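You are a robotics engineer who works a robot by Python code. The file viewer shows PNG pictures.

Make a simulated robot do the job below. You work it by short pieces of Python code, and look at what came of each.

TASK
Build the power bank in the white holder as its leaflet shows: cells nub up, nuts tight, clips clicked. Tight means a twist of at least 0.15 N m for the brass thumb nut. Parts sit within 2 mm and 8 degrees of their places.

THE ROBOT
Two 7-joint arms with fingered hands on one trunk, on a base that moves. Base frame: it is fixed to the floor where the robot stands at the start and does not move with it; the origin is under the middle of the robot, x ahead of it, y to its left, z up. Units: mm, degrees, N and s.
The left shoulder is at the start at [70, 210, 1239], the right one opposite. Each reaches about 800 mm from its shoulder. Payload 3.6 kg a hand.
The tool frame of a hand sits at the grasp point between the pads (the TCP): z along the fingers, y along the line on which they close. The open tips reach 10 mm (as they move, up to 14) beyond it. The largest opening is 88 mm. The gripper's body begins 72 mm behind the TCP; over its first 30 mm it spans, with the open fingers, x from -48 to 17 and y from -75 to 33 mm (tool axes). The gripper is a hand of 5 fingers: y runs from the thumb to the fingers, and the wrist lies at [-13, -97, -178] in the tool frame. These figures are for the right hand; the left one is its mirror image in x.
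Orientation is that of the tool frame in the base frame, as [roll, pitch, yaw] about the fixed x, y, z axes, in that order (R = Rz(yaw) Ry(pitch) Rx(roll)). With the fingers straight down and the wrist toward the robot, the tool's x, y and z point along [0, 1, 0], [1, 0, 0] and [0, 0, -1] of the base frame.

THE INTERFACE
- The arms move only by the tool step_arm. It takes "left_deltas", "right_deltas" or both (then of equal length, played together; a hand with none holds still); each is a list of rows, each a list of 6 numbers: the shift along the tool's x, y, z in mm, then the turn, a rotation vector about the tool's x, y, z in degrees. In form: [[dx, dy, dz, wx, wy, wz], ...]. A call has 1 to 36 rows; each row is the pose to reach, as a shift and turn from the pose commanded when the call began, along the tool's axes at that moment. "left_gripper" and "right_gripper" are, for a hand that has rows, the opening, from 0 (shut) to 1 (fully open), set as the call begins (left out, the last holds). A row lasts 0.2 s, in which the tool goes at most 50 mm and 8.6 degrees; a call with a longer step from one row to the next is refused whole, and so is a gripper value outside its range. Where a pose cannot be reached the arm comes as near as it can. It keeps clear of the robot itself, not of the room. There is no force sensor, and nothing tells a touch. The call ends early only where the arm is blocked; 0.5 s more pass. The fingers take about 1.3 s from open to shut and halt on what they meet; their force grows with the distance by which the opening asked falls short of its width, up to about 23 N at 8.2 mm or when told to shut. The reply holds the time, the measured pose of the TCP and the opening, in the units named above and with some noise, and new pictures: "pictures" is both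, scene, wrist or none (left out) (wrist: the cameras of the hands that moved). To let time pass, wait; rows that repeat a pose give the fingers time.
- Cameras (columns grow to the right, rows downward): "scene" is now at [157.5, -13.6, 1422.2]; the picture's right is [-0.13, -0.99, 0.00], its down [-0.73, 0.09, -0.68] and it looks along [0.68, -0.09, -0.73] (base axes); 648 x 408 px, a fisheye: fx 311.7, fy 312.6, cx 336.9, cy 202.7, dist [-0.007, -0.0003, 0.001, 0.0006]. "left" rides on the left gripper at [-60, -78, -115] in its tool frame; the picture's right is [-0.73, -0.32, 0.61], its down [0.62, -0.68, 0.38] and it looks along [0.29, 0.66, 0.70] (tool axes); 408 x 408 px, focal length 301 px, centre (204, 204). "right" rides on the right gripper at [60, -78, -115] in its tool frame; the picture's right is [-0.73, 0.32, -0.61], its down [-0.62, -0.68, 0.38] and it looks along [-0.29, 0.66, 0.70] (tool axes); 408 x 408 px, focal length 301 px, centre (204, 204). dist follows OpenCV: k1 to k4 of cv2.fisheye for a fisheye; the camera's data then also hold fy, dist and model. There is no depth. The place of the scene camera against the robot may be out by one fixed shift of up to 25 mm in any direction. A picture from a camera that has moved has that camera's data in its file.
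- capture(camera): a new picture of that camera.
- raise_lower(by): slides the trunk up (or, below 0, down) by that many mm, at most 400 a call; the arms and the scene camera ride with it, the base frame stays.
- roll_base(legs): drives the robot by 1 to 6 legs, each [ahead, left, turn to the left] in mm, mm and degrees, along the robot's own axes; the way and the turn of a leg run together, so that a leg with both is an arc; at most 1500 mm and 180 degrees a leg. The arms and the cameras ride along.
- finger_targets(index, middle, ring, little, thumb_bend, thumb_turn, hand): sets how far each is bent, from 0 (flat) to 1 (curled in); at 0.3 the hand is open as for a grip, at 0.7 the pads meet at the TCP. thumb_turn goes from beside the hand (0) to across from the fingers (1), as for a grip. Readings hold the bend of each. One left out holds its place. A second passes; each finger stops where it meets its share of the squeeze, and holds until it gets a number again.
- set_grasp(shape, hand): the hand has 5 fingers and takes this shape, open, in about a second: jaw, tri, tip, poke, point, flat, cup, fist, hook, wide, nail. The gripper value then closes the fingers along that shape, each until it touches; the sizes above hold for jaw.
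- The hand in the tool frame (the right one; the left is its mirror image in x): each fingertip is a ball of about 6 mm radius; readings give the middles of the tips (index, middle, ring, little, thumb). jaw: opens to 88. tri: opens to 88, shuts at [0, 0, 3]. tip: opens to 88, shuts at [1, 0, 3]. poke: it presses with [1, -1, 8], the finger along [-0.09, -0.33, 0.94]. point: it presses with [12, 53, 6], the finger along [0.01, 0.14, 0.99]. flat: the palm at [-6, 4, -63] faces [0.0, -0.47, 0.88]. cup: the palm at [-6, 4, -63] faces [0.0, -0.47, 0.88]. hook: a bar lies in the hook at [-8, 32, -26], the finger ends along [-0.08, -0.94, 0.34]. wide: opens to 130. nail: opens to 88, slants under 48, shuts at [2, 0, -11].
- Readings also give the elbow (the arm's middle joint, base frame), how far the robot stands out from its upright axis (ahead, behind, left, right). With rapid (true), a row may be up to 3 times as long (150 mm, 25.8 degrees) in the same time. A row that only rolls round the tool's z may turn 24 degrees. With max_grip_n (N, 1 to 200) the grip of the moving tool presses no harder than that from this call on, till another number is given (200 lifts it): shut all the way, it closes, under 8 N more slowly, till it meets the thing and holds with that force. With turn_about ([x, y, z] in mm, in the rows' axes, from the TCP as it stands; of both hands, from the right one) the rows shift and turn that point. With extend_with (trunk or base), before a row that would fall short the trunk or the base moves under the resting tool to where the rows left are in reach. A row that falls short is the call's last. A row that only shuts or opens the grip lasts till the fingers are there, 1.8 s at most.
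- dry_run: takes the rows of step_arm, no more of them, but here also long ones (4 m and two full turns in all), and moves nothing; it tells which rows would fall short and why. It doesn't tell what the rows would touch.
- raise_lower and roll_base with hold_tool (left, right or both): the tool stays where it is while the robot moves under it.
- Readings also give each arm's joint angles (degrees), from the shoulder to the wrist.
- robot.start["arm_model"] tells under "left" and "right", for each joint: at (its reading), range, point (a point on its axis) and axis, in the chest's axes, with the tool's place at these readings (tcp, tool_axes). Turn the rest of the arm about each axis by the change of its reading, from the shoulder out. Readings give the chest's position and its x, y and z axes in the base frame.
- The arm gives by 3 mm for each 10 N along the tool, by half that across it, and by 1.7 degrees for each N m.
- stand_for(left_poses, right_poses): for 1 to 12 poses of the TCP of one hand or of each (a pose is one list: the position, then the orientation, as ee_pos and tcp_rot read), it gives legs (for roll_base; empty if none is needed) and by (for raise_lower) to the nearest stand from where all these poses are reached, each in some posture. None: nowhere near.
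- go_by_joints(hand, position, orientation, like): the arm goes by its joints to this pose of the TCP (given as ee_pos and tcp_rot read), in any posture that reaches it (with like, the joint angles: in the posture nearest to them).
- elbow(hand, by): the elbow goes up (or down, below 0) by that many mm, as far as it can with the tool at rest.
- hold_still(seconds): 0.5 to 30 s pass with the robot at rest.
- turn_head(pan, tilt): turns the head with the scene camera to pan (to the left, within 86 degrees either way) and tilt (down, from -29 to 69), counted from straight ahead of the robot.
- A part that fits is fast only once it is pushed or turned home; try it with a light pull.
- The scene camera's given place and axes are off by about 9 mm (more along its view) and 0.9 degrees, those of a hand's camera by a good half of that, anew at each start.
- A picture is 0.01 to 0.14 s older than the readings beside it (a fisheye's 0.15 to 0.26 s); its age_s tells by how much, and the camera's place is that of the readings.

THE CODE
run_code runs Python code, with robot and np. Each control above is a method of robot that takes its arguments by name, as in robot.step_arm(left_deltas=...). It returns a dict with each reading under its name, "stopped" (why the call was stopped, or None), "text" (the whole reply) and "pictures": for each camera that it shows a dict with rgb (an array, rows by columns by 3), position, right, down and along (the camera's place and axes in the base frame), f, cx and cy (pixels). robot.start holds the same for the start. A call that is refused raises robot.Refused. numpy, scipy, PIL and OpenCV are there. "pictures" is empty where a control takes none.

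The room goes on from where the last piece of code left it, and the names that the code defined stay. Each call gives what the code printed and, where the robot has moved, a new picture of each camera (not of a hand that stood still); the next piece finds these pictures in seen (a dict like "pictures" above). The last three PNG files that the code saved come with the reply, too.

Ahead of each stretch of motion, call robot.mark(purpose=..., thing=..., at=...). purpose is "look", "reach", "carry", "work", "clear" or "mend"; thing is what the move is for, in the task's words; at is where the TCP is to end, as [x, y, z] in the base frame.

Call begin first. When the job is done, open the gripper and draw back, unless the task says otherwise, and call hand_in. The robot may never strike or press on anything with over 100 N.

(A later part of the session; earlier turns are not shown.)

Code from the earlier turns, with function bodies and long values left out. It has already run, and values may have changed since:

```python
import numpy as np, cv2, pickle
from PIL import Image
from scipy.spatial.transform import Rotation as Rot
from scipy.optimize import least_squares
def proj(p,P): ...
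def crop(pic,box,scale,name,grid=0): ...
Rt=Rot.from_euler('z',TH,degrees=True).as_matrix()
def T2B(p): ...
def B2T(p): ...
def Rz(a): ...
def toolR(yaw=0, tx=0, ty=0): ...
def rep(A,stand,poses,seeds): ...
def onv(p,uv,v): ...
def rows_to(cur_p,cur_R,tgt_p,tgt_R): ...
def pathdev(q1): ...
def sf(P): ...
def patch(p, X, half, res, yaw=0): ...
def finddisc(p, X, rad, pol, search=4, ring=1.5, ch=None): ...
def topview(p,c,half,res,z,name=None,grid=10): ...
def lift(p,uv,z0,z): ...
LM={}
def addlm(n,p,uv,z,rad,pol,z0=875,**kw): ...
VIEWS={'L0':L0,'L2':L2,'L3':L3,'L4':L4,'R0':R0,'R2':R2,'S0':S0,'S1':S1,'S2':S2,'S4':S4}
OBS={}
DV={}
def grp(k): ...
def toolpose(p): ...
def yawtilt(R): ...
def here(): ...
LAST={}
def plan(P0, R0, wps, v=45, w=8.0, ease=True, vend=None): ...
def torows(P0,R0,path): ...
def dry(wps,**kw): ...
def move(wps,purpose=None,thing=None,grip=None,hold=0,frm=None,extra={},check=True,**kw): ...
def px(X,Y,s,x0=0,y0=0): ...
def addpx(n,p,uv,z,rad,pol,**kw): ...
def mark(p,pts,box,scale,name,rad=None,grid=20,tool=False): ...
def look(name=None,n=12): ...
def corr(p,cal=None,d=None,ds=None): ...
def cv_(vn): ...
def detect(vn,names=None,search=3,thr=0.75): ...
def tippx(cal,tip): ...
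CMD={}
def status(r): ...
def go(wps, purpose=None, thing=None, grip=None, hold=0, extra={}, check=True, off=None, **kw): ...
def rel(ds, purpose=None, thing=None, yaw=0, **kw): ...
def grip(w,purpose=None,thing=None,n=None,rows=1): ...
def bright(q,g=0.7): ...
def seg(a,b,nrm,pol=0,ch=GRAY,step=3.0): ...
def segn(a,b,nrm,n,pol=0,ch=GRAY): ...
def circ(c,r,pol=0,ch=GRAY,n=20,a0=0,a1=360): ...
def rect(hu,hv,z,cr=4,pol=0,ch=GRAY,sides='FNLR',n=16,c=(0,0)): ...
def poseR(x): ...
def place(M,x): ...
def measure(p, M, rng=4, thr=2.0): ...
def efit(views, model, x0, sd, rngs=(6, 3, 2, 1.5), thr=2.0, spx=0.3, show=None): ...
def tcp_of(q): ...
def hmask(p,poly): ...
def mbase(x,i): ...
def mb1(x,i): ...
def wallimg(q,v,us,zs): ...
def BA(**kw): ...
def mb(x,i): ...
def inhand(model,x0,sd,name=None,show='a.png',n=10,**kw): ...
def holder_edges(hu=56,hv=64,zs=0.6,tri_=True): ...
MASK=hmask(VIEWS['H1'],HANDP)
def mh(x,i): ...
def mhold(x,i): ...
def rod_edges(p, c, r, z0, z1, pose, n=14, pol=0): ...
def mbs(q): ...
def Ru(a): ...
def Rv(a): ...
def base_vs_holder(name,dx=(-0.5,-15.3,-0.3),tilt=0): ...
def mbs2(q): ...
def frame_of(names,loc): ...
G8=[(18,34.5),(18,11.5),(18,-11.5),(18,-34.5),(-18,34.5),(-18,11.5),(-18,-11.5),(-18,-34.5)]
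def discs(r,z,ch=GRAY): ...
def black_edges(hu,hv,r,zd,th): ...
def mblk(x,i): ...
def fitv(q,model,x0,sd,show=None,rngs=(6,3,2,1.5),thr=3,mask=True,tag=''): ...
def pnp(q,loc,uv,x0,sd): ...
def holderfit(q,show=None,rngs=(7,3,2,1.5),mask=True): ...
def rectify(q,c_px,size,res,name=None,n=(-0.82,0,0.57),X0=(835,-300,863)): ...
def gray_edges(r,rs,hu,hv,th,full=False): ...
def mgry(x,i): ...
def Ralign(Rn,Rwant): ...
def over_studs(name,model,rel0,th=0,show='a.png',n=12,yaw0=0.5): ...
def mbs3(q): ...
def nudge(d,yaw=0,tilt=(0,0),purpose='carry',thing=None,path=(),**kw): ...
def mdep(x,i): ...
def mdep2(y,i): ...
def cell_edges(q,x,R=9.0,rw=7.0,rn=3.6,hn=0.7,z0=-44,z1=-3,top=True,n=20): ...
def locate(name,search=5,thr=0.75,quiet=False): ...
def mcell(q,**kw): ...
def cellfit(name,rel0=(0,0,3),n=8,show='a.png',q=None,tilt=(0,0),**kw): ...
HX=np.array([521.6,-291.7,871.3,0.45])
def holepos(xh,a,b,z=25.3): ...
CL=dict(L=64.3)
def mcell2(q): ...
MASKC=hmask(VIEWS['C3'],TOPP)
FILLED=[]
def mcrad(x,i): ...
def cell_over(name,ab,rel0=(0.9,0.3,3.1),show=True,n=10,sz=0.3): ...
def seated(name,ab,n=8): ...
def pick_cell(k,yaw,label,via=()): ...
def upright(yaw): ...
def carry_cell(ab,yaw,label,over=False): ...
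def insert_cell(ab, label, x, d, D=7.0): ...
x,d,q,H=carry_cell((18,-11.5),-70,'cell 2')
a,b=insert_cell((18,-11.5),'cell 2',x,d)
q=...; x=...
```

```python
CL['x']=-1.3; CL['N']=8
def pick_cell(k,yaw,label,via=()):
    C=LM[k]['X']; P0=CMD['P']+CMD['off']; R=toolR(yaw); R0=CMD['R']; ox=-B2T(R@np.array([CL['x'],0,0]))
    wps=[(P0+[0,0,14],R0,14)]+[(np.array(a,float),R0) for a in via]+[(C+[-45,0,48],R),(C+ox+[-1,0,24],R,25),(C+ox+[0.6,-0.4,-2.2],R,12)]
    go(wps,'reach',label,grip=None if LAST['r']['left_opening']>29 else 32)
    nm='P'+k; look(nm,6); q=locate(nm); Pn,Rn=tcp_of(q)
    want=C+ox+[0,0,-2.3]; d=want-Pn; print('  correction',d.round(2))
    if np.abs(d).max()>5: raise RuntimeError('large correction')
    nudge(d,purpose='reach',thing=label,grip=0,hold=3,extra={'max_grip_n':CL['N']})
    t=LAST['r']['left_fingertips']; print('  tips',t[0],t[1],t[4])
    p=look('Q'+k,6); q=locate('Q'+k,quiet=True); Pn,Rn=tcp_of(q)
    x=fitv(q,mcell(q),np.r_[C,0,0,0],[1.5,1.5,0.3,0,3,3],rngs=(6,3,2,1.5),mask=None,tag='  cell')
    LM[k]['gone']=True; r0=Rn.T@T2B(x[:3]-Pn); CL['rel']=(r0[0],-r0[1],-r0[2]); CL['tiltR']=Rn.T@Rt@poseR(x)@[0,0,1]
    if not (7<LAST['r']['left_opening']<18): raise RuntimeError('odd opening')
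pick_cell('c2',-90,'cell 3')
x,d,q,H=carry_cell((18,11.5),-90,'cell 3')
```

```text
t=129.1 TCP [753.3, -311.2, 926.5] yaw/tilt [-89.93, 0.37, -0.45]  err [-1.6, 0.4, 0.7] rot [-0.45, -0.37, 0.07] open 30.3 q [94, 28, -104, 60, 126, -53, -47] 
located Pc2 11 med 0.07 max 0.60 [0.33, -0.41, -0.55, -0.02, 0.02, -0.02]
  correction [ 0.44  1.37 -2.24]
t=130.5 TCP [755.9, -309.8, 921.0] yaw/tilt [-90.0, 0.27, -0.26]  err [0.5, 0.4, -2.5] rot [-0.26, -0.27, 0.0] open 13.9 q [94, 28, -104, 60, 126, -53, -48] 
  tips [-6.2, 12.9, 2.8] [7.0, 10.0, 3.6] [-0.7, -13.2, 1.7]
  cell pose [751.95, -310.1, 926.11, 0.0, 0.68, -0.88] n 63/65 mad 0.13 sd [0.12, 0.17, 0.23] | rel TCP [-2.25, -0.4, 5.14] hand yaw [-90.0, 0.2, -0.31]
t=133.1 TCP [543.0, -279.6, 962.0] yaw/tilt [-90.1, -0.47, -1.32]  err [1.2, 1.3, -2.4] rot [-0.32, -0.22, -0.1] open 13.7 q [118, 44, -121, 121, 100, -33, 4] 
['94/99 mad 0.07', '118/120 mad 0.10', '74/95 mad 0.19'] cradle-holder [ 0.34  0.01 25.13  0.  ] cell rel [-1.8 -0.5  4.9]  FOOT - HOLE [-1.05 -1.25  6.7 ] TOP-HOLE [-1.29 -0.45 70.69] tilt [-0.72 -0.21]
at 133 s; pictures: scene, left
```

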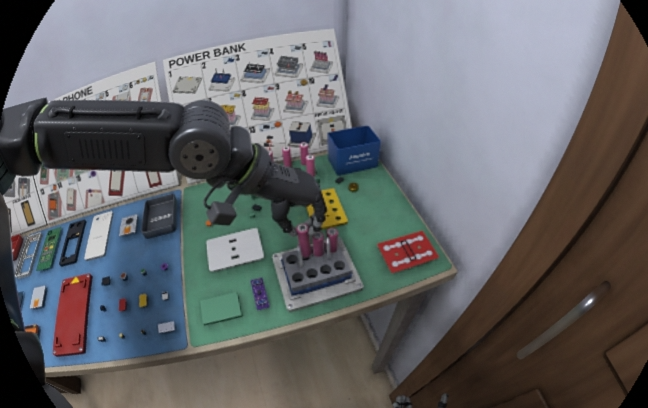

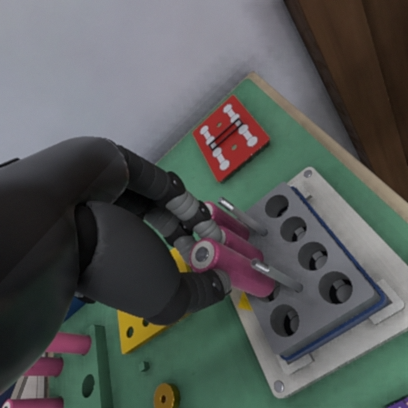

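```python
a,b=insert_cell((18,11.5),'cell 3',x,d,D=6.3)
if min(a,b)>4.5:
    grip(30,'clear','cell 3'); FILLED.append((18,11.5)); x,q=seated('S3c',(18,11.5))
```

```text
t=133.8 TCP [542.6, -281.4, 957.3] yaw/tilt [-90.17, -0.88, -0.64]  err [-0.5, -1.0, -2.9] rot [-0.36, -0.02, -0.18] open 13.7 q [117, 44, -121, 120, 101, -33, 3] 
['89/93 mad 0.07', '116/117 mad 0.11', '72/94 mad 0.14'] cradle-holder [ 0.37 -0.   25.11  0.03] cell rel [-1.7 -0.5  4.9]  FOOT - HOLE [-0.52 -0.42  2.46] TOP-HOLE [-0.32 -0.26 66.46] tilt [-0.14  0.18]
t=134.9 TCP [541.7, -279.4, 947.7] yaw/tilt [-90.17, -0.91, -0.57]  err [-1.8, 0.7, -3.7] rot [-0.29, 0.02, -0.18] open 13.7 q [116, 44, -122, 120, 99, -32, 4] 
holder pose [521.75, -291.92, 869.54, 0.37] n 89/93 mad 0.08 sd [0.03, 0.03, 0.09] | rel TCP [-19.94, -12.52, -78.21] hand yaw [-90.17, -0.91, -0.57]
  cell pose [539.78, -279.82, 952.91, 0.0, 0.62, -2.22] n 55/59 mad 0.20 sd [0.2, 0.3, 0.42] | rel TCP [-1.9, -0.42, 5.17] hand yaw [-90.17, -0.91, -0.57]
  inserted by hand 5.7, by cell 5.7
t=136.8 TCP [542.3, -279.5, 948.6] yaw/tilt [-90.12, -0.87, -0.67]  err [-1.2, 0.6, -2.8] rot [-0.39, -0.03, -0.13] open 30.8 q [117, 44, -122, 121, 99, -32, 3] 
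   tips [-7.2, 19.9, 3.4] [-0.5, -21.1, 2.0] bend [0.57, 0.57, 0.95, 0.96, 0.55, 1.0]
57/76 mad 0.19 cell top over holder floor [ 0.94 -0.14 68.17]
at 138 s; pictures: scene, left, a.png
```

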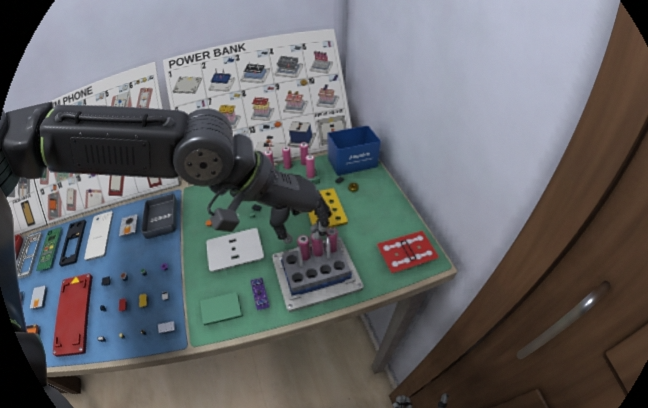

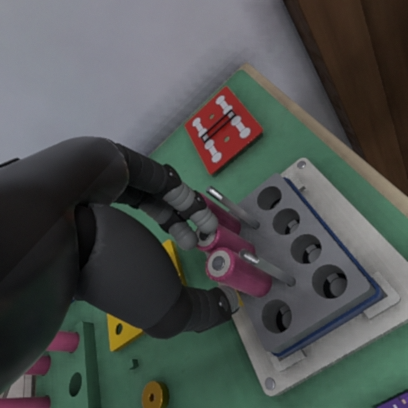

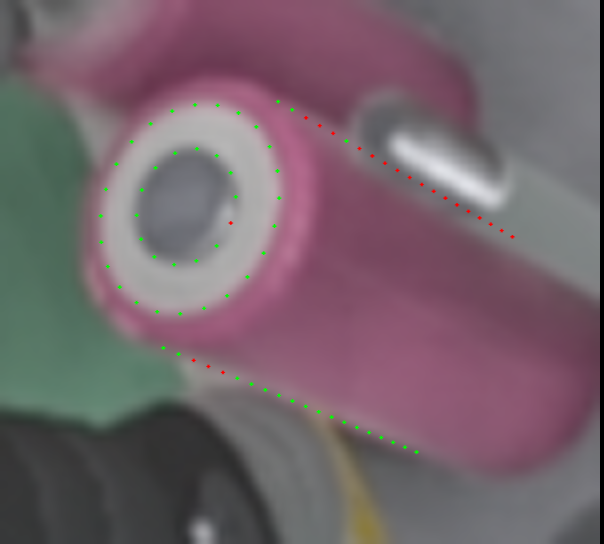

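```python
CL['x']=-0.4
def pick_cell(k,yaw,label,via=()):
    C=LM[k]['X']; P0=CMD['P']+CMD['off']; R=toolR(yaw); R0=CMD['R']; ox=-B2T(R@np.array([CL['x'],0,0]))
    wps=[(P0+[0,0,14],R0,14)]+[(np.array(a,float),R0) for a in via]+[(C+[-45,0,48],R),(C+ox+[-1,0,24],R,25),(C+ox+[0.3,-0.2,4],R,12),(C+ox+[0.3,-0.2,-2.0],R,5)]
    go(wps,'reach',label,grip=None if LAST['r']['left_opening']>29 else 32)
    nm='P'+k; look(nm,6); q=locate(nm); Pn,Rn=tcp_of(q)
    want=C+ox+[0,0,-2.5]; d=want-Pn; print('  correction',d.round(2))
    if np.abs(d).max()>5: raise RuntimeError('large correction')
    nudge(d*0.7,purpose='reach',thing=label,grip=0,hold=3,extra={'max_grip_n':CL['N']})
    t=LAST['r']['left_fingertips']; print('  tips',t[0],t[1],t[4])
    p=look('Q'+k,6); q=locate('Q'+k,quiet=True); Pn,Rn=tcp_of(q)
    x=fitv(q,mcell(q),np.r_[C,0,0,0],[1.5,1.5,0.3,0,3,3],rngs=(6,3,2,1.5),mask=None,tag='  cell')
    LM[k]['gone']=True; r0=Rn.T@T2B(x[:3]-Pn); CL['rel']=(r0[0],-r0[1],-r0[2]); CL['tiltR']=Rn.T@Rt@poseR(x)@[0,0,1]
    if not (7<LAST['r']['left_opening']<18): raise RuntimeError('odd opening')
def finish_cell(ab,label,x,d):
    D=float(np.clip(10.2-CL['rel'][2],6.0,7.5))
    a,b=insert_cell(ab,label,x,d,D=D)
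    if min(a,b)<4.5: raise RuntimeError('not in')
    grip(30,'clear',label); FILLED.append(ab); return seated('S%d%d'%ab,ab)
pick_cell('c3',-70,'cell 4')
x,d,q,H=carry_cell((18,34.5),-70,'cell 4')
x,q=finish_cell((18,34.5),'cell 4',x,d)
```

```text
t=140.6 TCP [753.6, -350.7, 922.9] yaw/tilt [-70.11, 0.04, -0.4]  err [-0.4, 0.6, -3.1] rot [-0.36, -0.18, -0.11] open 31.0 q [98, 24, -112, 65, 114, -40, -14] 
located Pc3 5 med 0.09 max 0.94 [0.65, -0.62, 1.08, -0.05, 0.01, -0.01]
  correction [-0.78  1.29 -0.49]
t=142.1 TCP [751.9, -350.3, 923.4] yaw/tilt [-70.11, -0.12, -0.45]  err [-1.6, 0.2, -2.3] rot [-0.47, -0.04, -0.11] open 11.9 q [98, 24, -112, 65, 114, -40, -14] 
  tips [-7.9, 9.3, 4.1] [7.2, 9.6, 3.4] [-0.4, -14.3, 1.8]
  cell pose [752.03, -350.07, 926.07, 0.0, -0.37, -0.2] n 63/65 mad 0.12 sd [0.17, 0.12, 0.24] | rel TCP [-1.26, 1.38, 2.99] hand yaw [-70.17, -0.1, -0.44]
t=144.7 TCP [541.1, -259.4, 965.6] yaw/tilt [-70.11, 0.04, -0.47]  err [0.4, 0.2, -1.0] rot [-0.35, -0.34, -0.11] open 9.8 q [123, 46, -124, 130, 75, -38, 45] 
['93/104 mad 0.11', '99/100 mad 0.08', '76/98 mad 0.17'] cradle-holder [ 0.29  0.67 25.13  0.04] cell rel [-1.2  1.4  2.6]  FOOT - HOLE [-0.39 -0.74  8.26] TOP-HOLE [-1.13 -1.35 72.25] tilt [ 0.54 -0.66]
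t=145.4 TCP [540.0, -259.3, 959.6] yaw/tilt [-70.12, -0.78, -0.56]  err [-1.9, -1.1, -1.3] rot [-0.17, -0.27, -0.11] open 10.6 q [123, 46, -126, 130, 74, -37, 45] 
['95/103 mad 0.11', '94/96 mad 0.08', '88/101 mad 0.20'] cradle-holder [ 0.31  0.69 25.13  0.03] cell rel [-0.9  1.4  2.5]  FOOT - HOLE [-1.32  0.67  1.76] TOP-HOLE [-0.83  0.04 65.75] tilt [0.56 0.44]
t=146.6 TCP [542.5, -257.6, 950.6] yaw/tilt [-70.09, -0.79, -0.45]  err [-0.4, 1.2, -1.3] rot [-0.07, -0.22, -0.09] open 10.7 q [121, 46, -126, 130, 72, -36, 46] 
holder pose [522.9, -291.74, 870.76, 0.45] n 95/103 mad 0.12 sd [0.03, 0.04, 0.11] | rel TCP [-19.61, -34.12, -79.84] hand yaw [-70.09, -0.79, -0.45]
  cell pose [542.52, -256.83, 951.85, 0.0, -0.46, -1.67] n 58/65 mad 0.27 sd [0.26, 0.19, 0.38] | rel TCP [0.01, 0.79, 1.25] hand yaw [-70.09, -0.79, -0.45]
  inserted by hand 6.3, by cell 8.0
t=148.3 TCP [542.4, -257.2, 950.8] yaw/tilt [-70.09, -0.79, -0.48]  err [-0.5, 1.6, -1.0] rot [-0.1, -0.23, -0.09] open 30.2 q [121, 46, -126, 130, 72, -36, 46] 
   tips [-6.5, 20.0, 3.0] [-0.2, -19.7, 1.9] bend [0.57, 0.57, 0.95, 0.97, 0.56, 1.0]
51/65 mad 0.17 cell top over holder floor [ 0.52  0.24 68.75]
at 149 s; pictures: scene, left, a.png
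```

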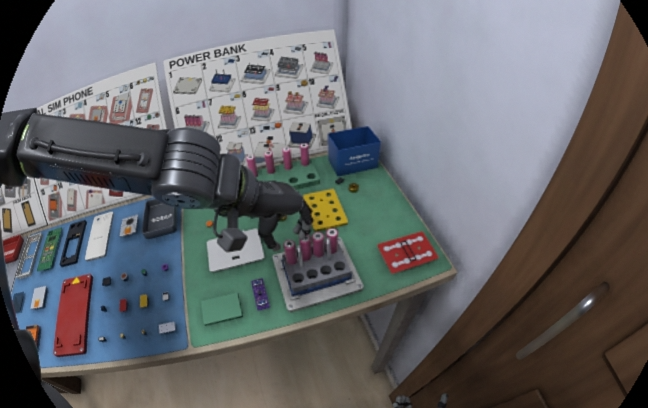

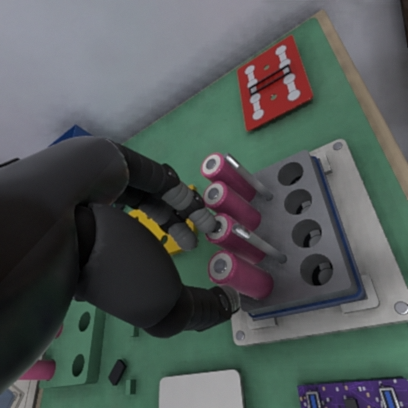

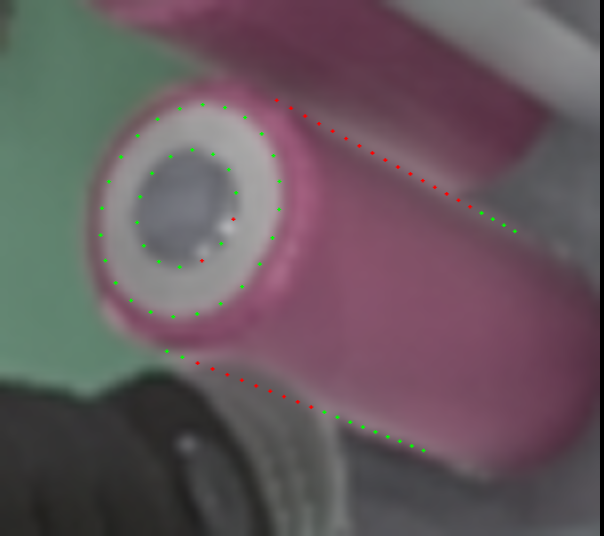

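```python
HX=np.array([522.0,-291.0,871.3,0.45])
pick_cell('c4',-75,'cell 5')
x,d,q,H=carry_cell((-18,-34.5),-90,'cell 5',over=True)
x,q=finish_cell((-18,-34.5),'cell 5',x,d)
```

```text
t=151.5 TCP [799.7, -229.2, 923.7] yaw/tilt [-75.23, 0.02, -0.41]  err [-1.5, 1.6, -2.3] rot [-0.39, -0.12, -0.23] open 30.6 q [95, 38, -106, 62, 123, -49, -40] 
located Pc4 8 med 0.06 max 0.89 [0.99, -0.13, 0.49, -0.02, -0.01, -0.03]
  correction [-0.14 -0.12 -0.69]
t=153.6 TCP [799.3, -229.4, 923.4] yaw/tilt [-75.2, -0.03, -0.46]  err [-1.9, 1.5, -2.1] rot [-0.46, -0.09, -0.2] open 12.2 q [95, 38, -106, 62, 123, -49, -40] 
  tips [-7.2, 11.0, 3.9] [6.8, 11.0, 2.9] [-0.3, -14.8, 1.9]
  cell pose [799.38, -229.29, 926.07, 0.0, 0.02, -0.96] n 58/64 mad 0.12 sd [0.16, 0.14, 0.24] | rel TCP [-0.51, 0.63, 2.95] hand yaw [-75.27, -0.01, -0.43]
t=157.2 TCP [501.4, -327.6, 965.4] yaw/tilt [-90.03, -0.88, -0.58]  err [-3.2, -0.1, -1.3] rot [-0.37, -0.06, -0.03] open 12.6 q [120, 33, -120, 122, 93, -30, 20] 
['56/59 mad 0.10', '60/62 mad 0.17', '108/113 mad 0.13'] cradle-holder [-0.01  0.23 25.24  0.2 ] cell rel [0.5 0.1 3.1]  FOOT - HOLE [-4.24  0.28  8.25] TOP-HOLE [-3.06 -0.46 72.24] tilt [0.66 1.06]
t=158.2 TCP [505.6, -326.0, 958.6] yaw/tilt [-89.98, 0.26, -1.0]  err [-2.1, 1.0, -2.3] rot [-0.12, -0.14, 0.03] open 12.6 q [119, 33, -121, 122, 89, -29, 22] 
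['52/57 mad 0.07', '58/59 mad 0.18', '108/112 mad 0.12'] cradle-holder [-0.16 -0.42 24.72  0.37] cell rel [0.4 0.  3. ]  FOOT - HOLE [1.37 0.08 0.13] TOP-HOLE [ 1.28 -0.14 64.12] tilt [ 0.2  -0.08]
t=159.6 TCP [505.4, -326.1, 950.9] yaw/tilt [-90.06, 0.35, -1.06]  err [-1.2, 1.1, -2.6] rot [-0.18, -0.23, -0.05] open 12.8 q [118, 33, -122, 122, 87, -29, 24] 
holder pose [522.73, -290.98, 871.82, 0.39] n 50/56 mad 0.08 sd [0.05, 0.11, 0.21] | rel TCP [17.32, 35.07, -79.11] hand yaw [-90.06, 0.35, -1.06]
  cell pose [505.4, -325.64, 954.3, 0.0, -0.39, -0.35] n 63/65 mad 0.15 sd [0.17, 0.24, 0.32] | rel TCP [-0.01, 0.41, 3.37] hand yaw [-90.06, 0.35, -1.06]
  inserted by hand 7.0, by cell 6.6
t=161.0 TCP [505.4, -326.1, 950.9] yaw/tilt [-90.06, 0.35, -1.06]  err [-1.2, 1.1, -2.6] rot [-0.18, -0.23, -0.06] open 29.2 q [118, 33, -122, 122, 87, -29, 24] 
   tips [-6.6, 21.5, 3.6] [-0.5, -20.8, 1.7] bend [0.56, 0.57, 0.97, 0.99, 0.57, 1.0]
66/72 mad 0.11 cell top over holder floor [ 0.42  0.11 68.22]
at 161 s; pictures: scene, left, a.png
```

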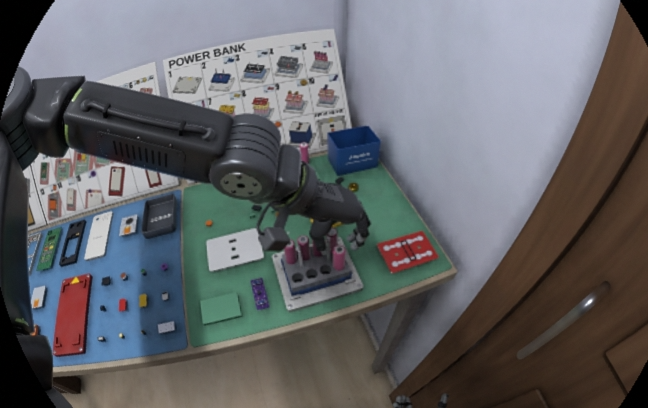

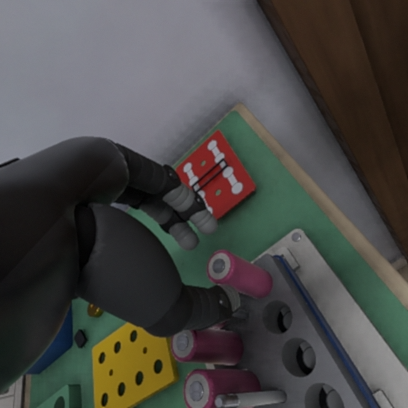

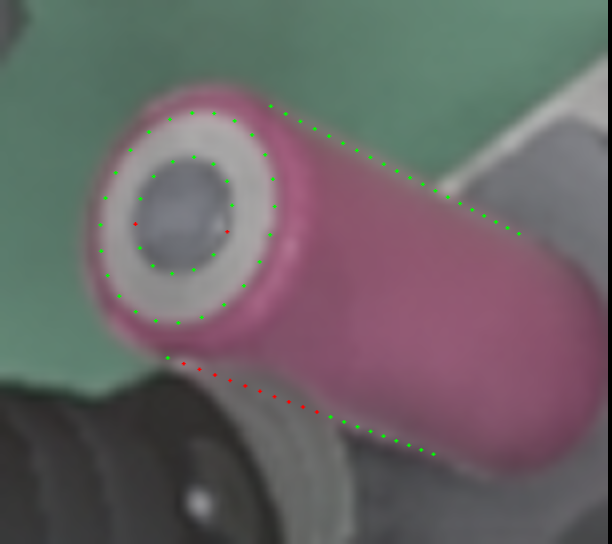

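```python
def carry_cell(ab,yaw,label,over=True):
    P0=CMD['P']+CMD['off']; H=holepos(HX,*ab); R=upright(yaw); r0=B2T(R@np.array([CL['rel'][0],-CL['rel'][1],-CL['rel'][2]])); T=H+[1.2,0,64+5.5]-r0
    wps=[(P0+[0,0,20],CMD['R'],11),(P0+[-15,0,62],CMD['R'],30),(np.array([620,(P0[1]+T[1])/2,1022]),R),(T+[25,0,60],R),(T+[0,0,44],R,22),(T+[0,0,8],R,18),(T,R,6)]
    go(wps,'carry',label,hold=1)
    return cell_over('O%d%d'%(ab[0],ab[1]),ab,rel0=CL['rel'],show=False)
def insert_cell(ab,label,x,d,D=7.0):
    if np.hypot(*d[:2])>1.3 or np.abs(x[4:]).max()>1.2:
        foot_after=d[:2]+62*np.radians([x[5],-x[4]])
        nudge([-0.85*foot_after[0],-0.85*foot_after[1],3.2-d[2]],0,(-x[4],-x[5]),thing=label,v=6)
        x,d,q,H=cell_over('N%d%d'%(ab[0],ab[1]),ab,rel0=CL['rel'],show=False)
    if np.hypot(*d[:2])>1.8: raise RuntimeError('foot off')
    nudge([-d[0]*0.8,-d[1]*0.8,-d[2]-D],thing=label,path=[(-d[0]*0.8,-d[1]*0.8,-max(d[2]-1.8,0.3))],v=3.5)
    p=look('I%d%d'%(ab[0],ab[1]),8); q=corr(p); xh=holderfit(q,mask=MASKC); zt=tcp_of(q)[0][2]-xh[2]+CL['rel'][2]
    Pn,Rn=tcp_of(q); r0=B2T(Rn@np.array([CL['rel'][0],-CL['rel'][1],-CL['rel'][2]]))
    x=fitv(q,mcell(q,z0=-48),np.r_[Pn+r0,0,0,0],[.5,.5,2,0,1,1],rngs=(4,2,1.5),mask=None,tag='  cell')
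    print('  inserted by hand %.1f, by cell %.1f'%(89.1-zt,89.1-(x[2]-xh[2]))); return 89.1-zt,89.1-(x[2]-xh[2])
pick_cell('c5',-75,'cell 6')
x,d,q,H=carry_cell((-18,-11.5),-110,'cell 6')
x,q=finish_cell((-18,-11.5),'cell 6',x,d)
```

```text
t=164.2 TCP [800.8, -271.1, 924.4] yaw/tilt [-75.28, 0.21, -0.28]  err [-0.8, -0.3, -1.6] rot [-0.21, -0.27, -0.28] open 29.7 q [94, 31, -106, 57, 122, -49, -38] 
located Pc5 6 med 0.08 max 0.64 [-0.25, -0.13, -0.31, -0.03, -0.0, -0.02]
  correction [ 0.29  1.4  -0.61]
t=165.7 TCP [799.2, -270.6, 923.8] yaw/tilt [-75.22, 0.15, -0.23]  err [-2.6, -0.8, -1.8] rot [-0.18, -0.2, -0.22] open 12.3 q [94, 31, -106, 57, 122, -49, -38] 
  tips [-7.0, 11.6, 3.4] [8.1, 11.7, 4.0] [-0.5, -12.9, 1.2]
  cell pose [800.73, -270.25, 925.91, 0.0, 0.25, 1.32] n 57/65 mad 0.14 sd [0.17, 0.15, 0.24] | rel TCP [0.98, 0.31, 2.3] hand yaw [-75.21, 0.15, -0.28]
t=169.8 TCP [502.2, -303.6, 962.6] yaw/tilt [-110.08, 1.45, -1.26]  err [-2.3, -0.1, -3.2] rot [-0.4, 0.05, -0.07] open 11.2 q [110, 40, -111, 119, 110, -39, -19] 
['61/67 mad 0.08', '48/48 mad 0.11', '85/103 mad 0.15'] cradle-holder [ 0.04  0.46 25.25  0.06] cell rel [1.7 0.2 2.2]  FOOT - HOLE [-1.7  -0.41  4.18] TOP-HOLE [-0.37  0.3  68.17] tilt [-0.64  1.19]
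t=170.4 TCP [503.9, -302.7, 962.1] yaw/tilt [-110.15, 2.39, -0.3]  err [-0.9, 1.1, -2.7] rot [-0.46, 0.03, -0.12] open 11.2 q [110, 40, -112, 119, 109, -39, -18] 
['57/62 mad 0.07', '50/50 mad 0.14', '84/100 mad 0.18'] cradle-holder [ 0.03  0.41 25.34  0.1 ] cell rel [ 1.6 -0.   2. ]  FOOT - HOLE [-0.1   0.3   3.98] TOP-HOLE [-0.03  0.31 67.98] tilt [-0.01  0.06]
t=171.8 TCP [503.1, -304.6, 950.7] yaw/tilt [-110.1, 2.24, -0.21]  err [-1.7, -0.6, -2.6] rot [-0.32, 0.14, -0.08] open 11.2 q [109, 40, -113, 119, 107, -38, -17] 
holder pose [522.84, -292.23, 869.62, 0.35] n 57/60 mad 0.07 sd [0.03, 0.05, 0.15] | rel TCP [19.72, 12.37, -81.09] hand yaw [-110.1, 2.24, -0.21]
  cell pose [504.83, -304.93, 952.51, 0.0, 0.55, 0.0] n 47/61 mad 0.18 sd [0.1, 0.31, 0.35] | rel TCP [1.71, -0.33, 1.8] hand yaw [-110.1, 2.24, -0.21]
  inserted by hand 5.7, by cell 6.2
t=173.7 TCP [503.1, -304.4, 950.6] yaw/tilt [-110.11, 2.25, -0.22]  err [-1.8, -0.4, -2.8] rot [-0.34, 0.13, -0.08] open 28.4 q [109, 40, -113, 119, 107, -38, -17] 
   tips [-7.6, 20.5, 3.4] [0.8, -21.5, 2.9] bend [0.57, 0.56, 0.95, 0.96, 0.58, 1.0]
54/64 mad 0.14 cell top over holder floor [ 0.12  0.24 69.19]
at 174 s; pictures: scene, left, a.png
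```

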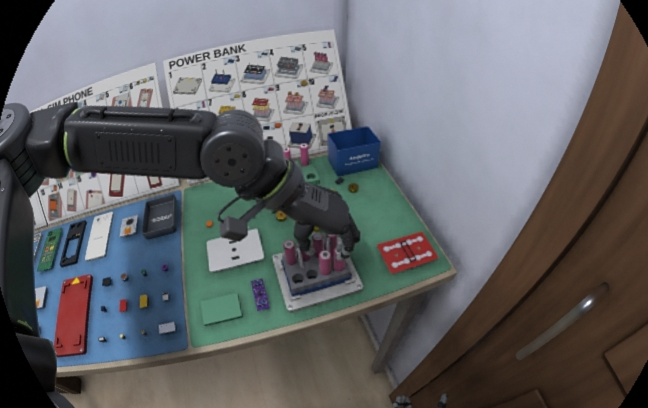

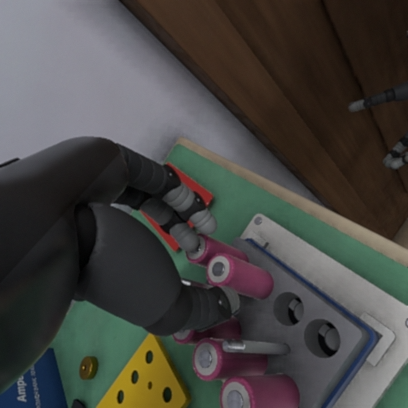

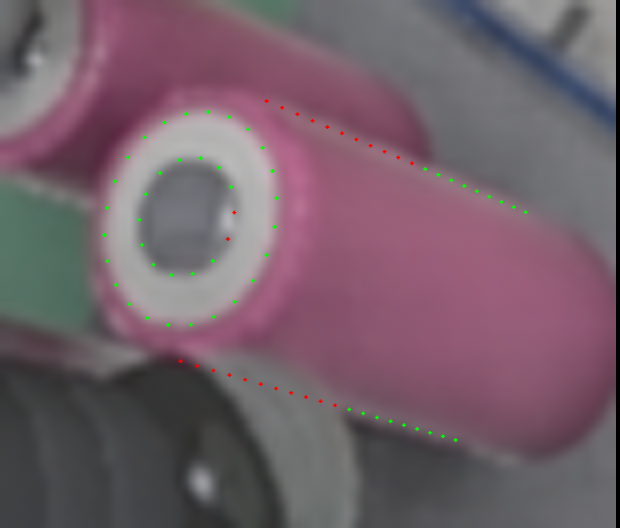

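```python
pick_cell('c6',-70,'cell 7')
x,d,q,H=carry_cell((-18,11.5),-90,'cell 7')
x,q=finish_cell((-18,11.5),'cell 7',x,d)
```

```text
t=176.7 TCP [800.9, -312.1, 925.9] yaw/tilt [-70.35, 0.12, -0.43]  err [-1.0, -1.2, -0.1] rot [-0.36, -0.26, -0.35] open 30.1 q [94, 25, -106, 53, 119, -46, -29] 
few landmarks ['c6', 'nB']
  correction [ 0.22  2.22 -2.41]
t=178.2 TCP [801.1, -310.1, 922.1] yaw/tilt [-70.35, 0.17, -0.48]  err [-1.0, -0.7, -2.2] rot [-0.39, -0.33, -0.35] open 13.1 q [94, 25, -107, 54, 119, -46, -29] 
  tips [-7.0, 10.7, 3.2] [7.6, 10.5, 2.8] [0.1, -15.2, 1.4]
few landmarks ['c6', 'nB']
  cell pose [800.55, -308.06, 925.75, 0.0, -0.29, 0.62] n 60/64 mad 0.16 sd [0.18, 0.13, 0.24] | rel TCP [-0.56, 2.02, 3.62] hand yaw [-70.35, 0.17, -0.48]
t=182.1 TCP [502.8, -281.8, 961.8] yaw/tilt [-90.18, 0.87, -0.52]  err [-2.3, 1.0, -2.6] rot [-0.11, -0.01, -0.18] open 12.6 q [119, 43, -121, 128, 88, -33, 19] 
['86/94 mad 0.10', '27/27 mad 0.14', '80/109 mad 0.20'] cradle-holder [-0.37 -0.01 25.25 -0.25] cell rel [0.5 1.5 3.1]  FOOT - HOLE [-1.66 -1.32  4.16] TOP-HOLE [ 0.62 -0.51 68.12] tilt [-0.72  2.04]
t=182.9 TCP [504.2, -281.9, 961.6] yaw/tilt [-90.14, 2.85, -0.16]  err [-0.5, 0.5, -1.9] rot [-0.48, 0.05, -0.12] open 12.1 q [120, 42, -121, 130, 84, -34, 22] 
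['95/99 mad 0.08', '28/30 mad 0.13', '81/112 mad 0.20'] cradle-holder [-0.16  0.16 25.18  0.02] cell rel [0.5 1.6 3.2]  FOOT - HOLE [2.39 0.66 3.66] TOP-HOLE [ 0.08  0.49 67.62] tilt [ 0.16 -2.07]
Traceback (most recent call last):
  File "code95", line 4, in <module>
    x,q=finish_cell((-18,11.5),'cell 7',x,d)
        ~~~~~~~~~~~^^^^^^^^^^^^^^^^^^^^^^^^^
  File "code92", line 18, in finish_cell
    a,b=insert_cell(ab,label,x,d,D=D)
        ~~~~~~~~~~~^^^^^^^^^^^^^^^^^^
  File "code94", line 12, in insert_cell
    if np.hypot(*d[:2])>1.8: raise RuntimeError('foot off')
                             ^^^^^^^^^^^^^^^^^^^^^^^^^^^^^^
RuntimeError: foot off
at 183 s; pictures: scene, left
```

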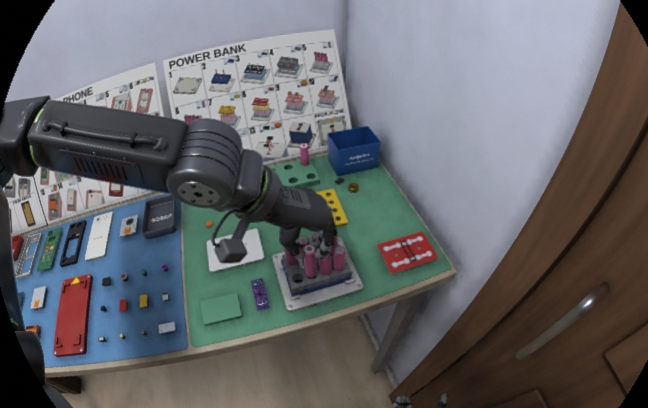

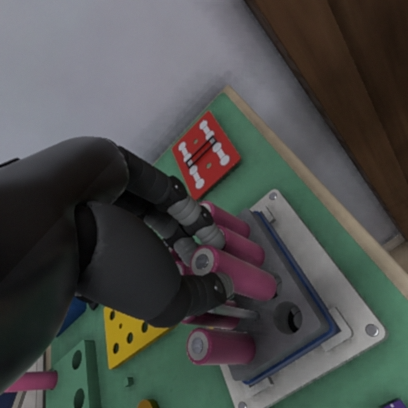

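```python
x,d,q,H=cell_over('O-1811',(-18,11.5),rel0=CL['rel'],n=0); Image.open('a.png').save('b.png')
x,d,q,H=cell_over('N-1811',(-18,11.5),rel0=CL['rel'],n=0)
```

```text
['86/94 mad 0.10', '27/27 mad 0.14', '80/109 mad 0.20'] cradle-holder [-0.37 -0.01 25.25 -0.25] cell rel [0.5 1.5 3.1]  FOOT - HOLE [-1.66 -1.32  4.16] TOP-HOLE [ 0.62 -0.51 68.12] tilt [-0.72  2.04]
['95/99 mad 0.08', '28/30 mad 0.13', '81/112 mad 0.20'] cradle-holder [-0.16  0.16 25.18  0.02] cell rel [0.5 1.6 3.2]  FOOT - HOLE [2.39 0.66 3.66] TOP-HOLE [ 0.08  0.49 67.62] tilt [ 0.16 -2.07]
at 183 s; pictures: b.png, a.png
```

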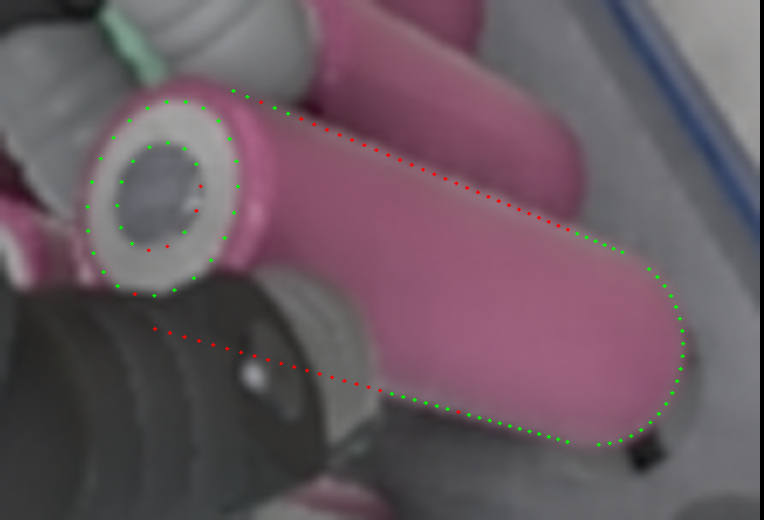

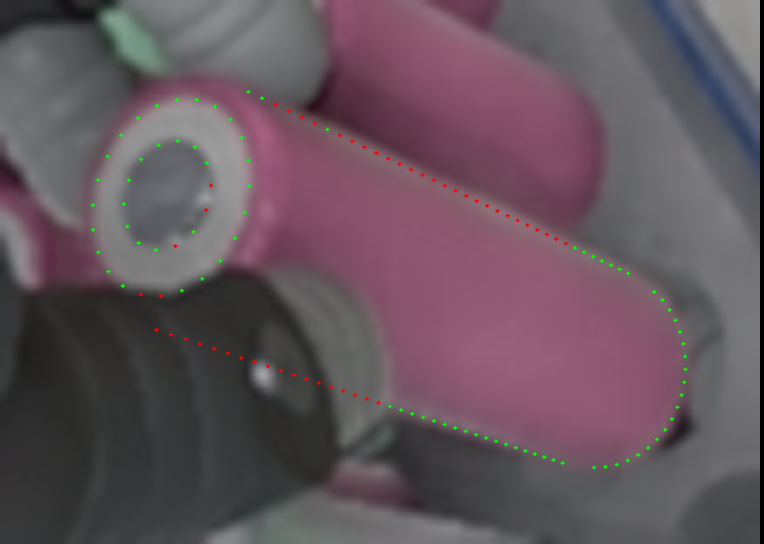

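```python
x,q=finish_cell((-18,11.5),'cell 7',x,d)
```

```text
t=183.6 TCP [503.5, -282.4, 960.6] yaw/tilt [-90.26, 0.95, -0.12]  err [-1.1, 0.4, -2.5] rot [-0.27, -0.12, -0.23] open 12.2 q [119, 42, -121, 128, 88, -34, 20] 
['88/97 mad 0.09', '26/26 mad 0.13', '79/111 mad 0.20'] cradle-holder [-0.28  0.04 25.26 -0.2 ] cell rel [0.5 1.6 3.2]  FOOT - HOLE [ 0.29 -0.11  3.46] TOP-HOLE [-0.43 -0.04 67.46] tilt [-0.07 -0.64]
t=185.1 TCP [504.0, -281.6, 950.7] yaw/tilt [-90.17, 1.0, -0.17]  err [-0.3, 1.1, -2.3] rot [-0.33, -0.17, -0.14] open 12.2 q [118, 42, -121, 128, 85, -33, 21] 
holder pose [523.52, -291.11, 871.22, 0.44] n 82/89 mad 0.07 sd [0.04, 0.04, 0.12] | rel TCP [19.56, -9.51, -79.48] hand yaw [-90.17, 1.0, -0.17]
  cell pose [504.98, -280.19, 953.67, 0.0, -0.13, -1.18] n 50/64 mad 0.20 sd [0.19, 0.25, 0.36] | rel TCP [1.02, 1.42, 2.97] hand yaw [-90.17, 1.0, -0.17]
  inserted by hand 6.0, by cell 6.7
t=186.7 TCP [503.9, -281.5, 950.9] yaw/tilt [-90.16, 0.99, -0.19]  err [-0.4, 1.2, -2.1] rot [-0.35, -0.16, -0.13] open 30.2 q [118, 42, -121, 128, 85, -33, 21] 
   tips [-6.9, 21.9, 2.7] [-0.4, -21.8, 2.0] bend [0.56, 0.57, 0.96, 0.97, 0.56, 1.0]
50/65 mad 0.16 cell top over holder floor [ 0.64  0.44 68.77]
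at 187 s; pictures: scene, left, a.png
```

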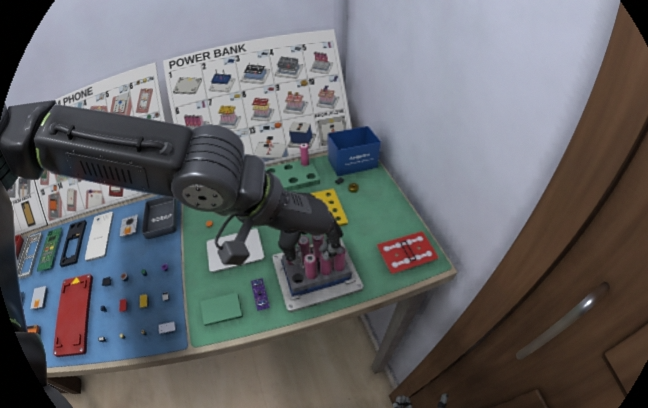

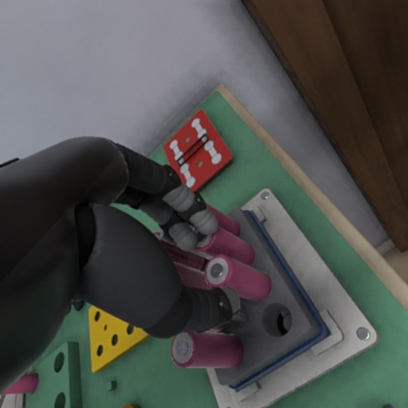

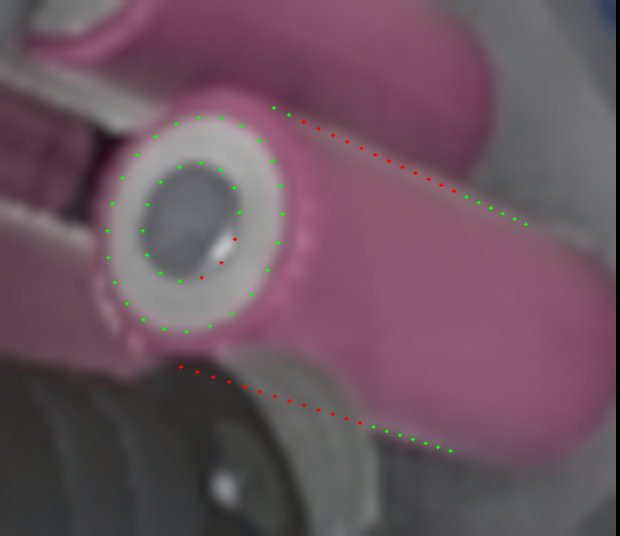

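```python
import inspect
def locate(name,search=5,thr=0.75,quiet=False):
    p=VIEWS[name]; DV.pop(name,None); got=detect(name,search=search,thr=thr)
    if len(got)<2: print('few landmarks',got); return cv_(name)
    X=T2B(np.array([LM[k]['X'] for k in got])); uv=np.array([OBS[(name,k)] for k in got]); geo={k:p[k] for k in ('position','right','down','along','f','cx','cy','cam')}
    def f(d):
        e=(proj(corr(geo,d=d),X)-uv)/0.15; n=np.linalg.norm(e,axis=1,keepdims=True); return np.r_[(e/np.sqrt(np.sqrt(1+(n/2)**2))).ravel(),d[:3]/1.0,d[3:]/0.06]
    s=least_squares(f,np.zeros(6),method='lm'); DV[name]=s.x; e=np.linalg.norm(proj(corr(geo,d=s.x),X)-uv,axis=1)
    for k,ee in zip(got,e):
        if ee>1 or name[0]=='Q': OBS.pop((name,k))
    if not quiet: print('located',name,len(got),'med %.2f max %.2f'%(np.median(e),e.max()),s.x.round(2).tolist())
    return cv_(name)
for k in list(OBS):
    if k[0][0]=='Q' or k[0]=='C2': OBS.pop(k)
pick_cell('c7',-55,'cell 8')
x,d,q,H=carry_cell((-18,34.5),-110,'cell 8')
x,d,q,H=cell_over('O-1834',(-18,34.5),rel0=CL['rel'],n=0); mark(bright(q,0.8),[H],(200,230,330,340),6,'b.png',rad=9.2);
```

```text
t=189.8 TCP [801.2, -351.7, 924.4] yaw/tilt [-55.24, 0.02, -0.47]  err [-0.8, -0.8, -1.6] rot [-0.37, -0.28, -0.24] open 30.2 q [97, 19, -112, 54, 107, -41, -1] 
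few landmarks ['c7']
  correction [ 0.04  1.84 -0.87]
t=191.2 TCP [801.9, -349.0, 924.6] yaw/tilt [-55.22, 0.09, -0.37]  err [-0.2, 0.5, -0.8] rot [-0.26, -0.28, -0.22] open 11.0 q [97, 19, -112, 54, 107, -41, -1] 
  tips [-8.3, 11.6, 3.9] [8.1, 11.1, 3.4] [-0.1, -12.9, 2.3]
few landmarks []
  cell pose [801.45, -348.92, 926.16, 0.0, 0.84, 1.0] n 58/66 mad 0.18 sd [0.2, 0.08, 0.24] | rel TCP [-0.46, 0.08, 1.55] hand yaw [-55.22, 0.09, -0.37]
t=195.4 TCP [502.7, -257.1, 964.3] yaw/tilt [-110.0, 0.8, -1.66]  err [-2.6, 1.1, -2.3] rot [-0.15, -0.35, 0.02] open 9.5 q [104, 51, -104, 124, 108, -46, -22] 
numpy/_core/fromnumeric.py:3860: RuntimeWarning: Mean of empty slice.
  return _methods._mean(a, axis=axis, dtype=dtype,
numpy/_core/_methods.py:144: RuntimeWarning: invalid value encountered in scalar divide
  ret = ret.dtype.type(ret / rcount)
['102/111 mad 0.07', '0/0 mad nan', '83/103 mad 0.15'] cradle-holder [-0.1  -0.15 25.1  -0.15] cell rel [0.5 1.1 1.6]  FOOT - HOLE [ 0.66 -0.07  5.04] TOP-HOLE [-0.62  1.54 69.01] tilt [-1.44 -1.15]
['102/111 mad 0.07', '0/0 mad nan', '83/103 mad 0.15'] cradle-holder [-0.1  -0.15 25.1  -0.15] cell rel [0.5 1.1 1.6]  FOOT - HOLE [ 0.66 -0.07  5.04] TOP-HOLE [-0.62  1.54 69.01] tilt [-1.44 -1.15]
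at 195 s; pictures: scene, left, a.png, b.png
```

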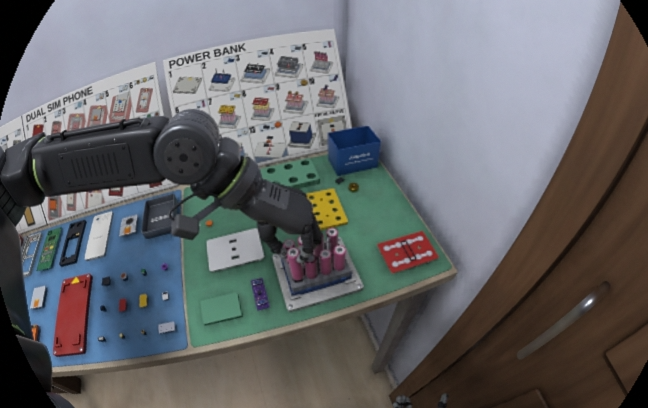

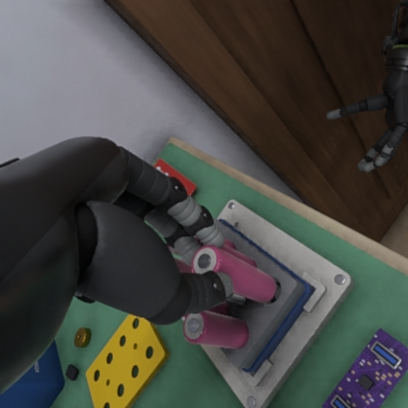

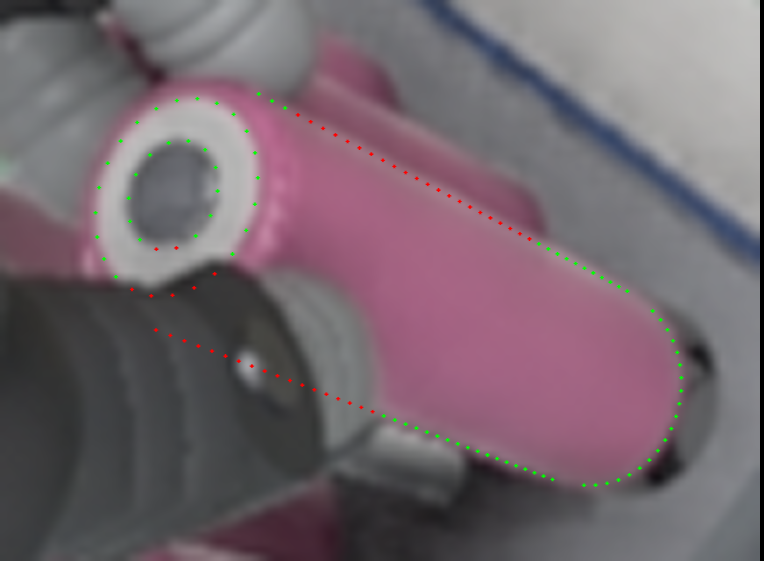

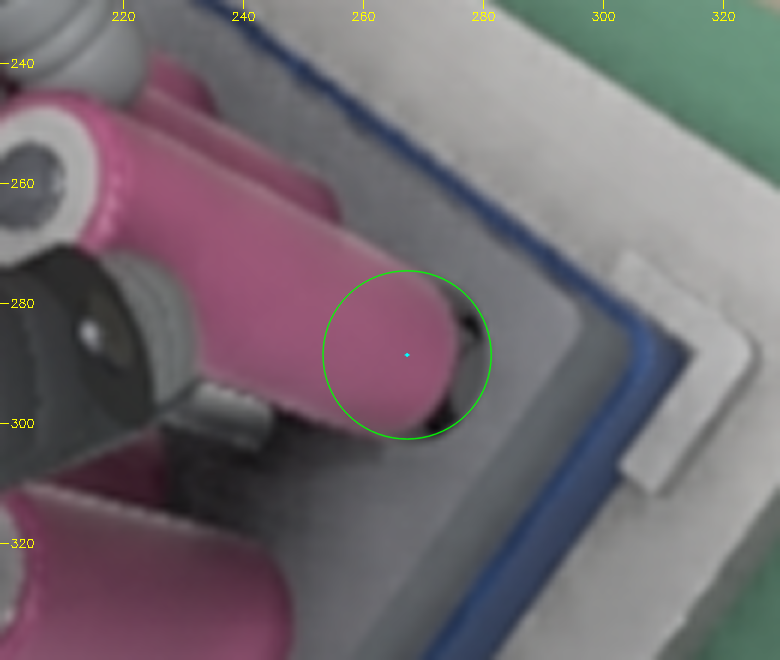

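```python
import warnings; warnings.filterwarnings('ignore')
_co=cell_over
def cell_over(*a,**k):
    x,d,q,H=_co(*a,**k); return x,d-np.array([0.1,0.45,0]),q,H
d=d-np.array([0.1,0.45,0])
x,q=finish_cell((-18,34.5),'cell 8',x,d)
```

```text
t=196.1 TCP [503.7, -258.2, 961.2] yaw/tilt [-109.91, -0.85, -1.21]  err [-2.1, 0.9, -3.5] rot [-0.61, -0.09, 0.06] open 9.5 q [103, 51, -104, 123, 110, -47, -22] 
['98/107 mad 0.05', '0/0 mad nan', '86/105 mad 0.17'] cradle-holder [-0.1  -0.15 25.1  -0.15] cell rel [0.6 1.1 1.6]  FOOT - HOLE [-0.08 -0.52  2.74] TOP-HOLE [ 0.17  0.11 66.74] tilt [-0.56  0.22]
t=197.4 TCP [505.2, -257.9, 951.8] yaw/tilt [-109.91, -0.72, -1.22]  err [-0.8, 0.4, -2.6] rot [-0.66, -0.21, 0.06] open 9.4 q [102, 51, -104, 123, 108, -46, -22] 
holder pose [523.2, -291.66, 870.88, 0.42] n 100/107 mad 0.07 sd [0.04, 0.05, 0.11] | rel TCP [18.04, -33.78, -80.97] hand yaw [-109.91, -0.72, -1.22]
  cell pose [505.73, -256.91, 953.31, 0.0, -0.11, 0.41] n 49/62 mad 0.19 sd [0.09, 0.31, 0.36] | rel TCP [0.56, 0.97, 1.47] hand yaw [-109.91, -0.72, -1.22]
  inserted by hand 6.6, by cell 6.7
t=199.2 TCP [505.0, -257.6, 951.8] yaw/tilt [-109.91, -0.73, -1.22]  err [-1.0, 0.7, -2.6] rot [-0.66, -0.21, 0.06] open 27.5 q [102, 51, -104, 123, 108, -46, -22] 
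   tips [-7.3, 20.4, 4.0] [-0.7, -22.4, 3.2] bend [0.56, 0.56, 0.95, 0.96, 0.58, 1.0]
59/68 mad 0.15 cell top over holder floor [ 0.17  0.65 69.18]
at 199 s; pictures: scene, left, a.png
```

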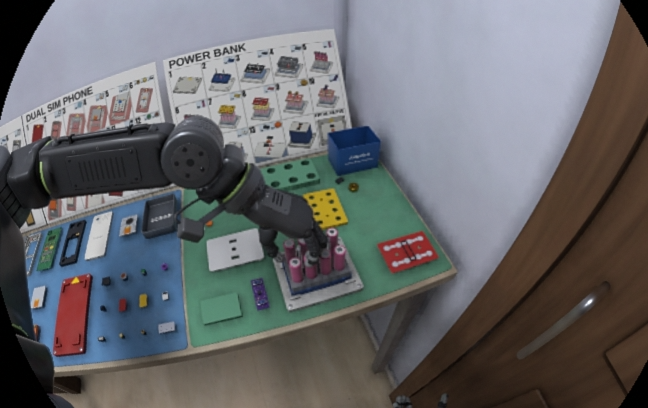

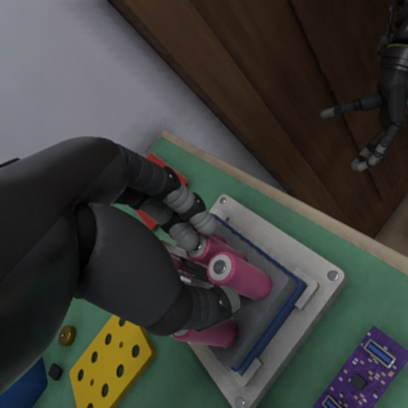

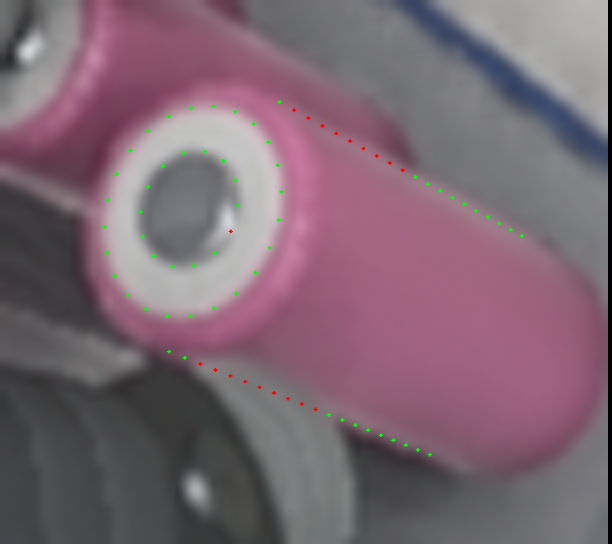

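```python
BA(verbose=0)
yx,sc=frame_of(['y%d'%i for i in range(8)],[(b,-a) for a,b in G8]); print(yx,sc)
P0=CMD['P']+CMD['off']
go([(P0+[0,0,16],CMD['R'],14),((580,-310,975),toolR(-100)),((yx[0]-6,yx[1]+4,918),toolR(-90+yx[3]),30)],'reach','yellow spacer',grip=70,hold=1)
r=robot.set_grasp(shape='jaw',hand='left'); status(r)
p=look('Y1',14); q=locate('Y1')
def yel_edges(r,rs,hu,hv,th,full=True):
    R_=(1,0,0); o=[circ((a,b,0),r,1,R_,16) for a,b in G8]+[circ((0,s_*23,0),rs,1,R_,10) for s_ in (1,-1)]
    Y_=(0.7,0.1,-0.8)
    if full: o+=[rect(hu,hv,0,5,-1,Y_,'F',n=24),rect(hu,hv,-th,5,-1,Y_,'NR',n=24)]
    return np.vstack(o)
vs=[q,cv_('G1')]
for k in vs: k['mask']=MASK
x,info=efit(vs[:1],lambda x,i:place(yel_edges(*x[4:9]),x[:4]),[yx[0],yx[1],yx[2],-90+yx[3],4.8,2.7,33.5,48.5,7],[3,3,3,2,1,1,.5,.5,3],rngs=(4,2,1.5),thr=3,show='a.png'); print(x.round(2),info)
crop(bright(q,0.9),(130,130,408,408),3,'b.png',20);
```

```text
[ 659.25384055 -350.70161092  868.2535111    -2.40408525] 1.001161738685637
t=201.5 TCP [653.1, -347.2, 918.0] yaw/tilt [-92.57, 0.21, -0.49]  err [-0.6, 0.3, -2.0] rot [-0.5, -0.19, -0.17] open 71.5 q [94, 32, -103, 85, 109, -45, -24] 
t=202.4 TCP [653.0, -347.2, 917.7] yaw/tilt [-92.58, 0.23, -0.47]  err [-0.7, 0.3, -2.3] rot [-0.48, -0.21, -0.18] open 83.5 q [94, 32, -103, 85, 109, -44, -24] 
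located Y1 19 med 0.16 max 0.69 [-0.5, -0.09, 0.98, 0.1, -0.05, -0.13]
[ 659.11 -350.39  868.78  -92.43    5.16    2.74   33.79   48.36    5.48] {'n': 168, 'inl': 167, 'mad': 0.08, 'sd': array([0.06, 0.1 , 0.18, 0.05, 0.02, 0.05, 0.08, 0.07, 0.32])}
at 202 s; pictures: scene, left, a.png, b.png
```

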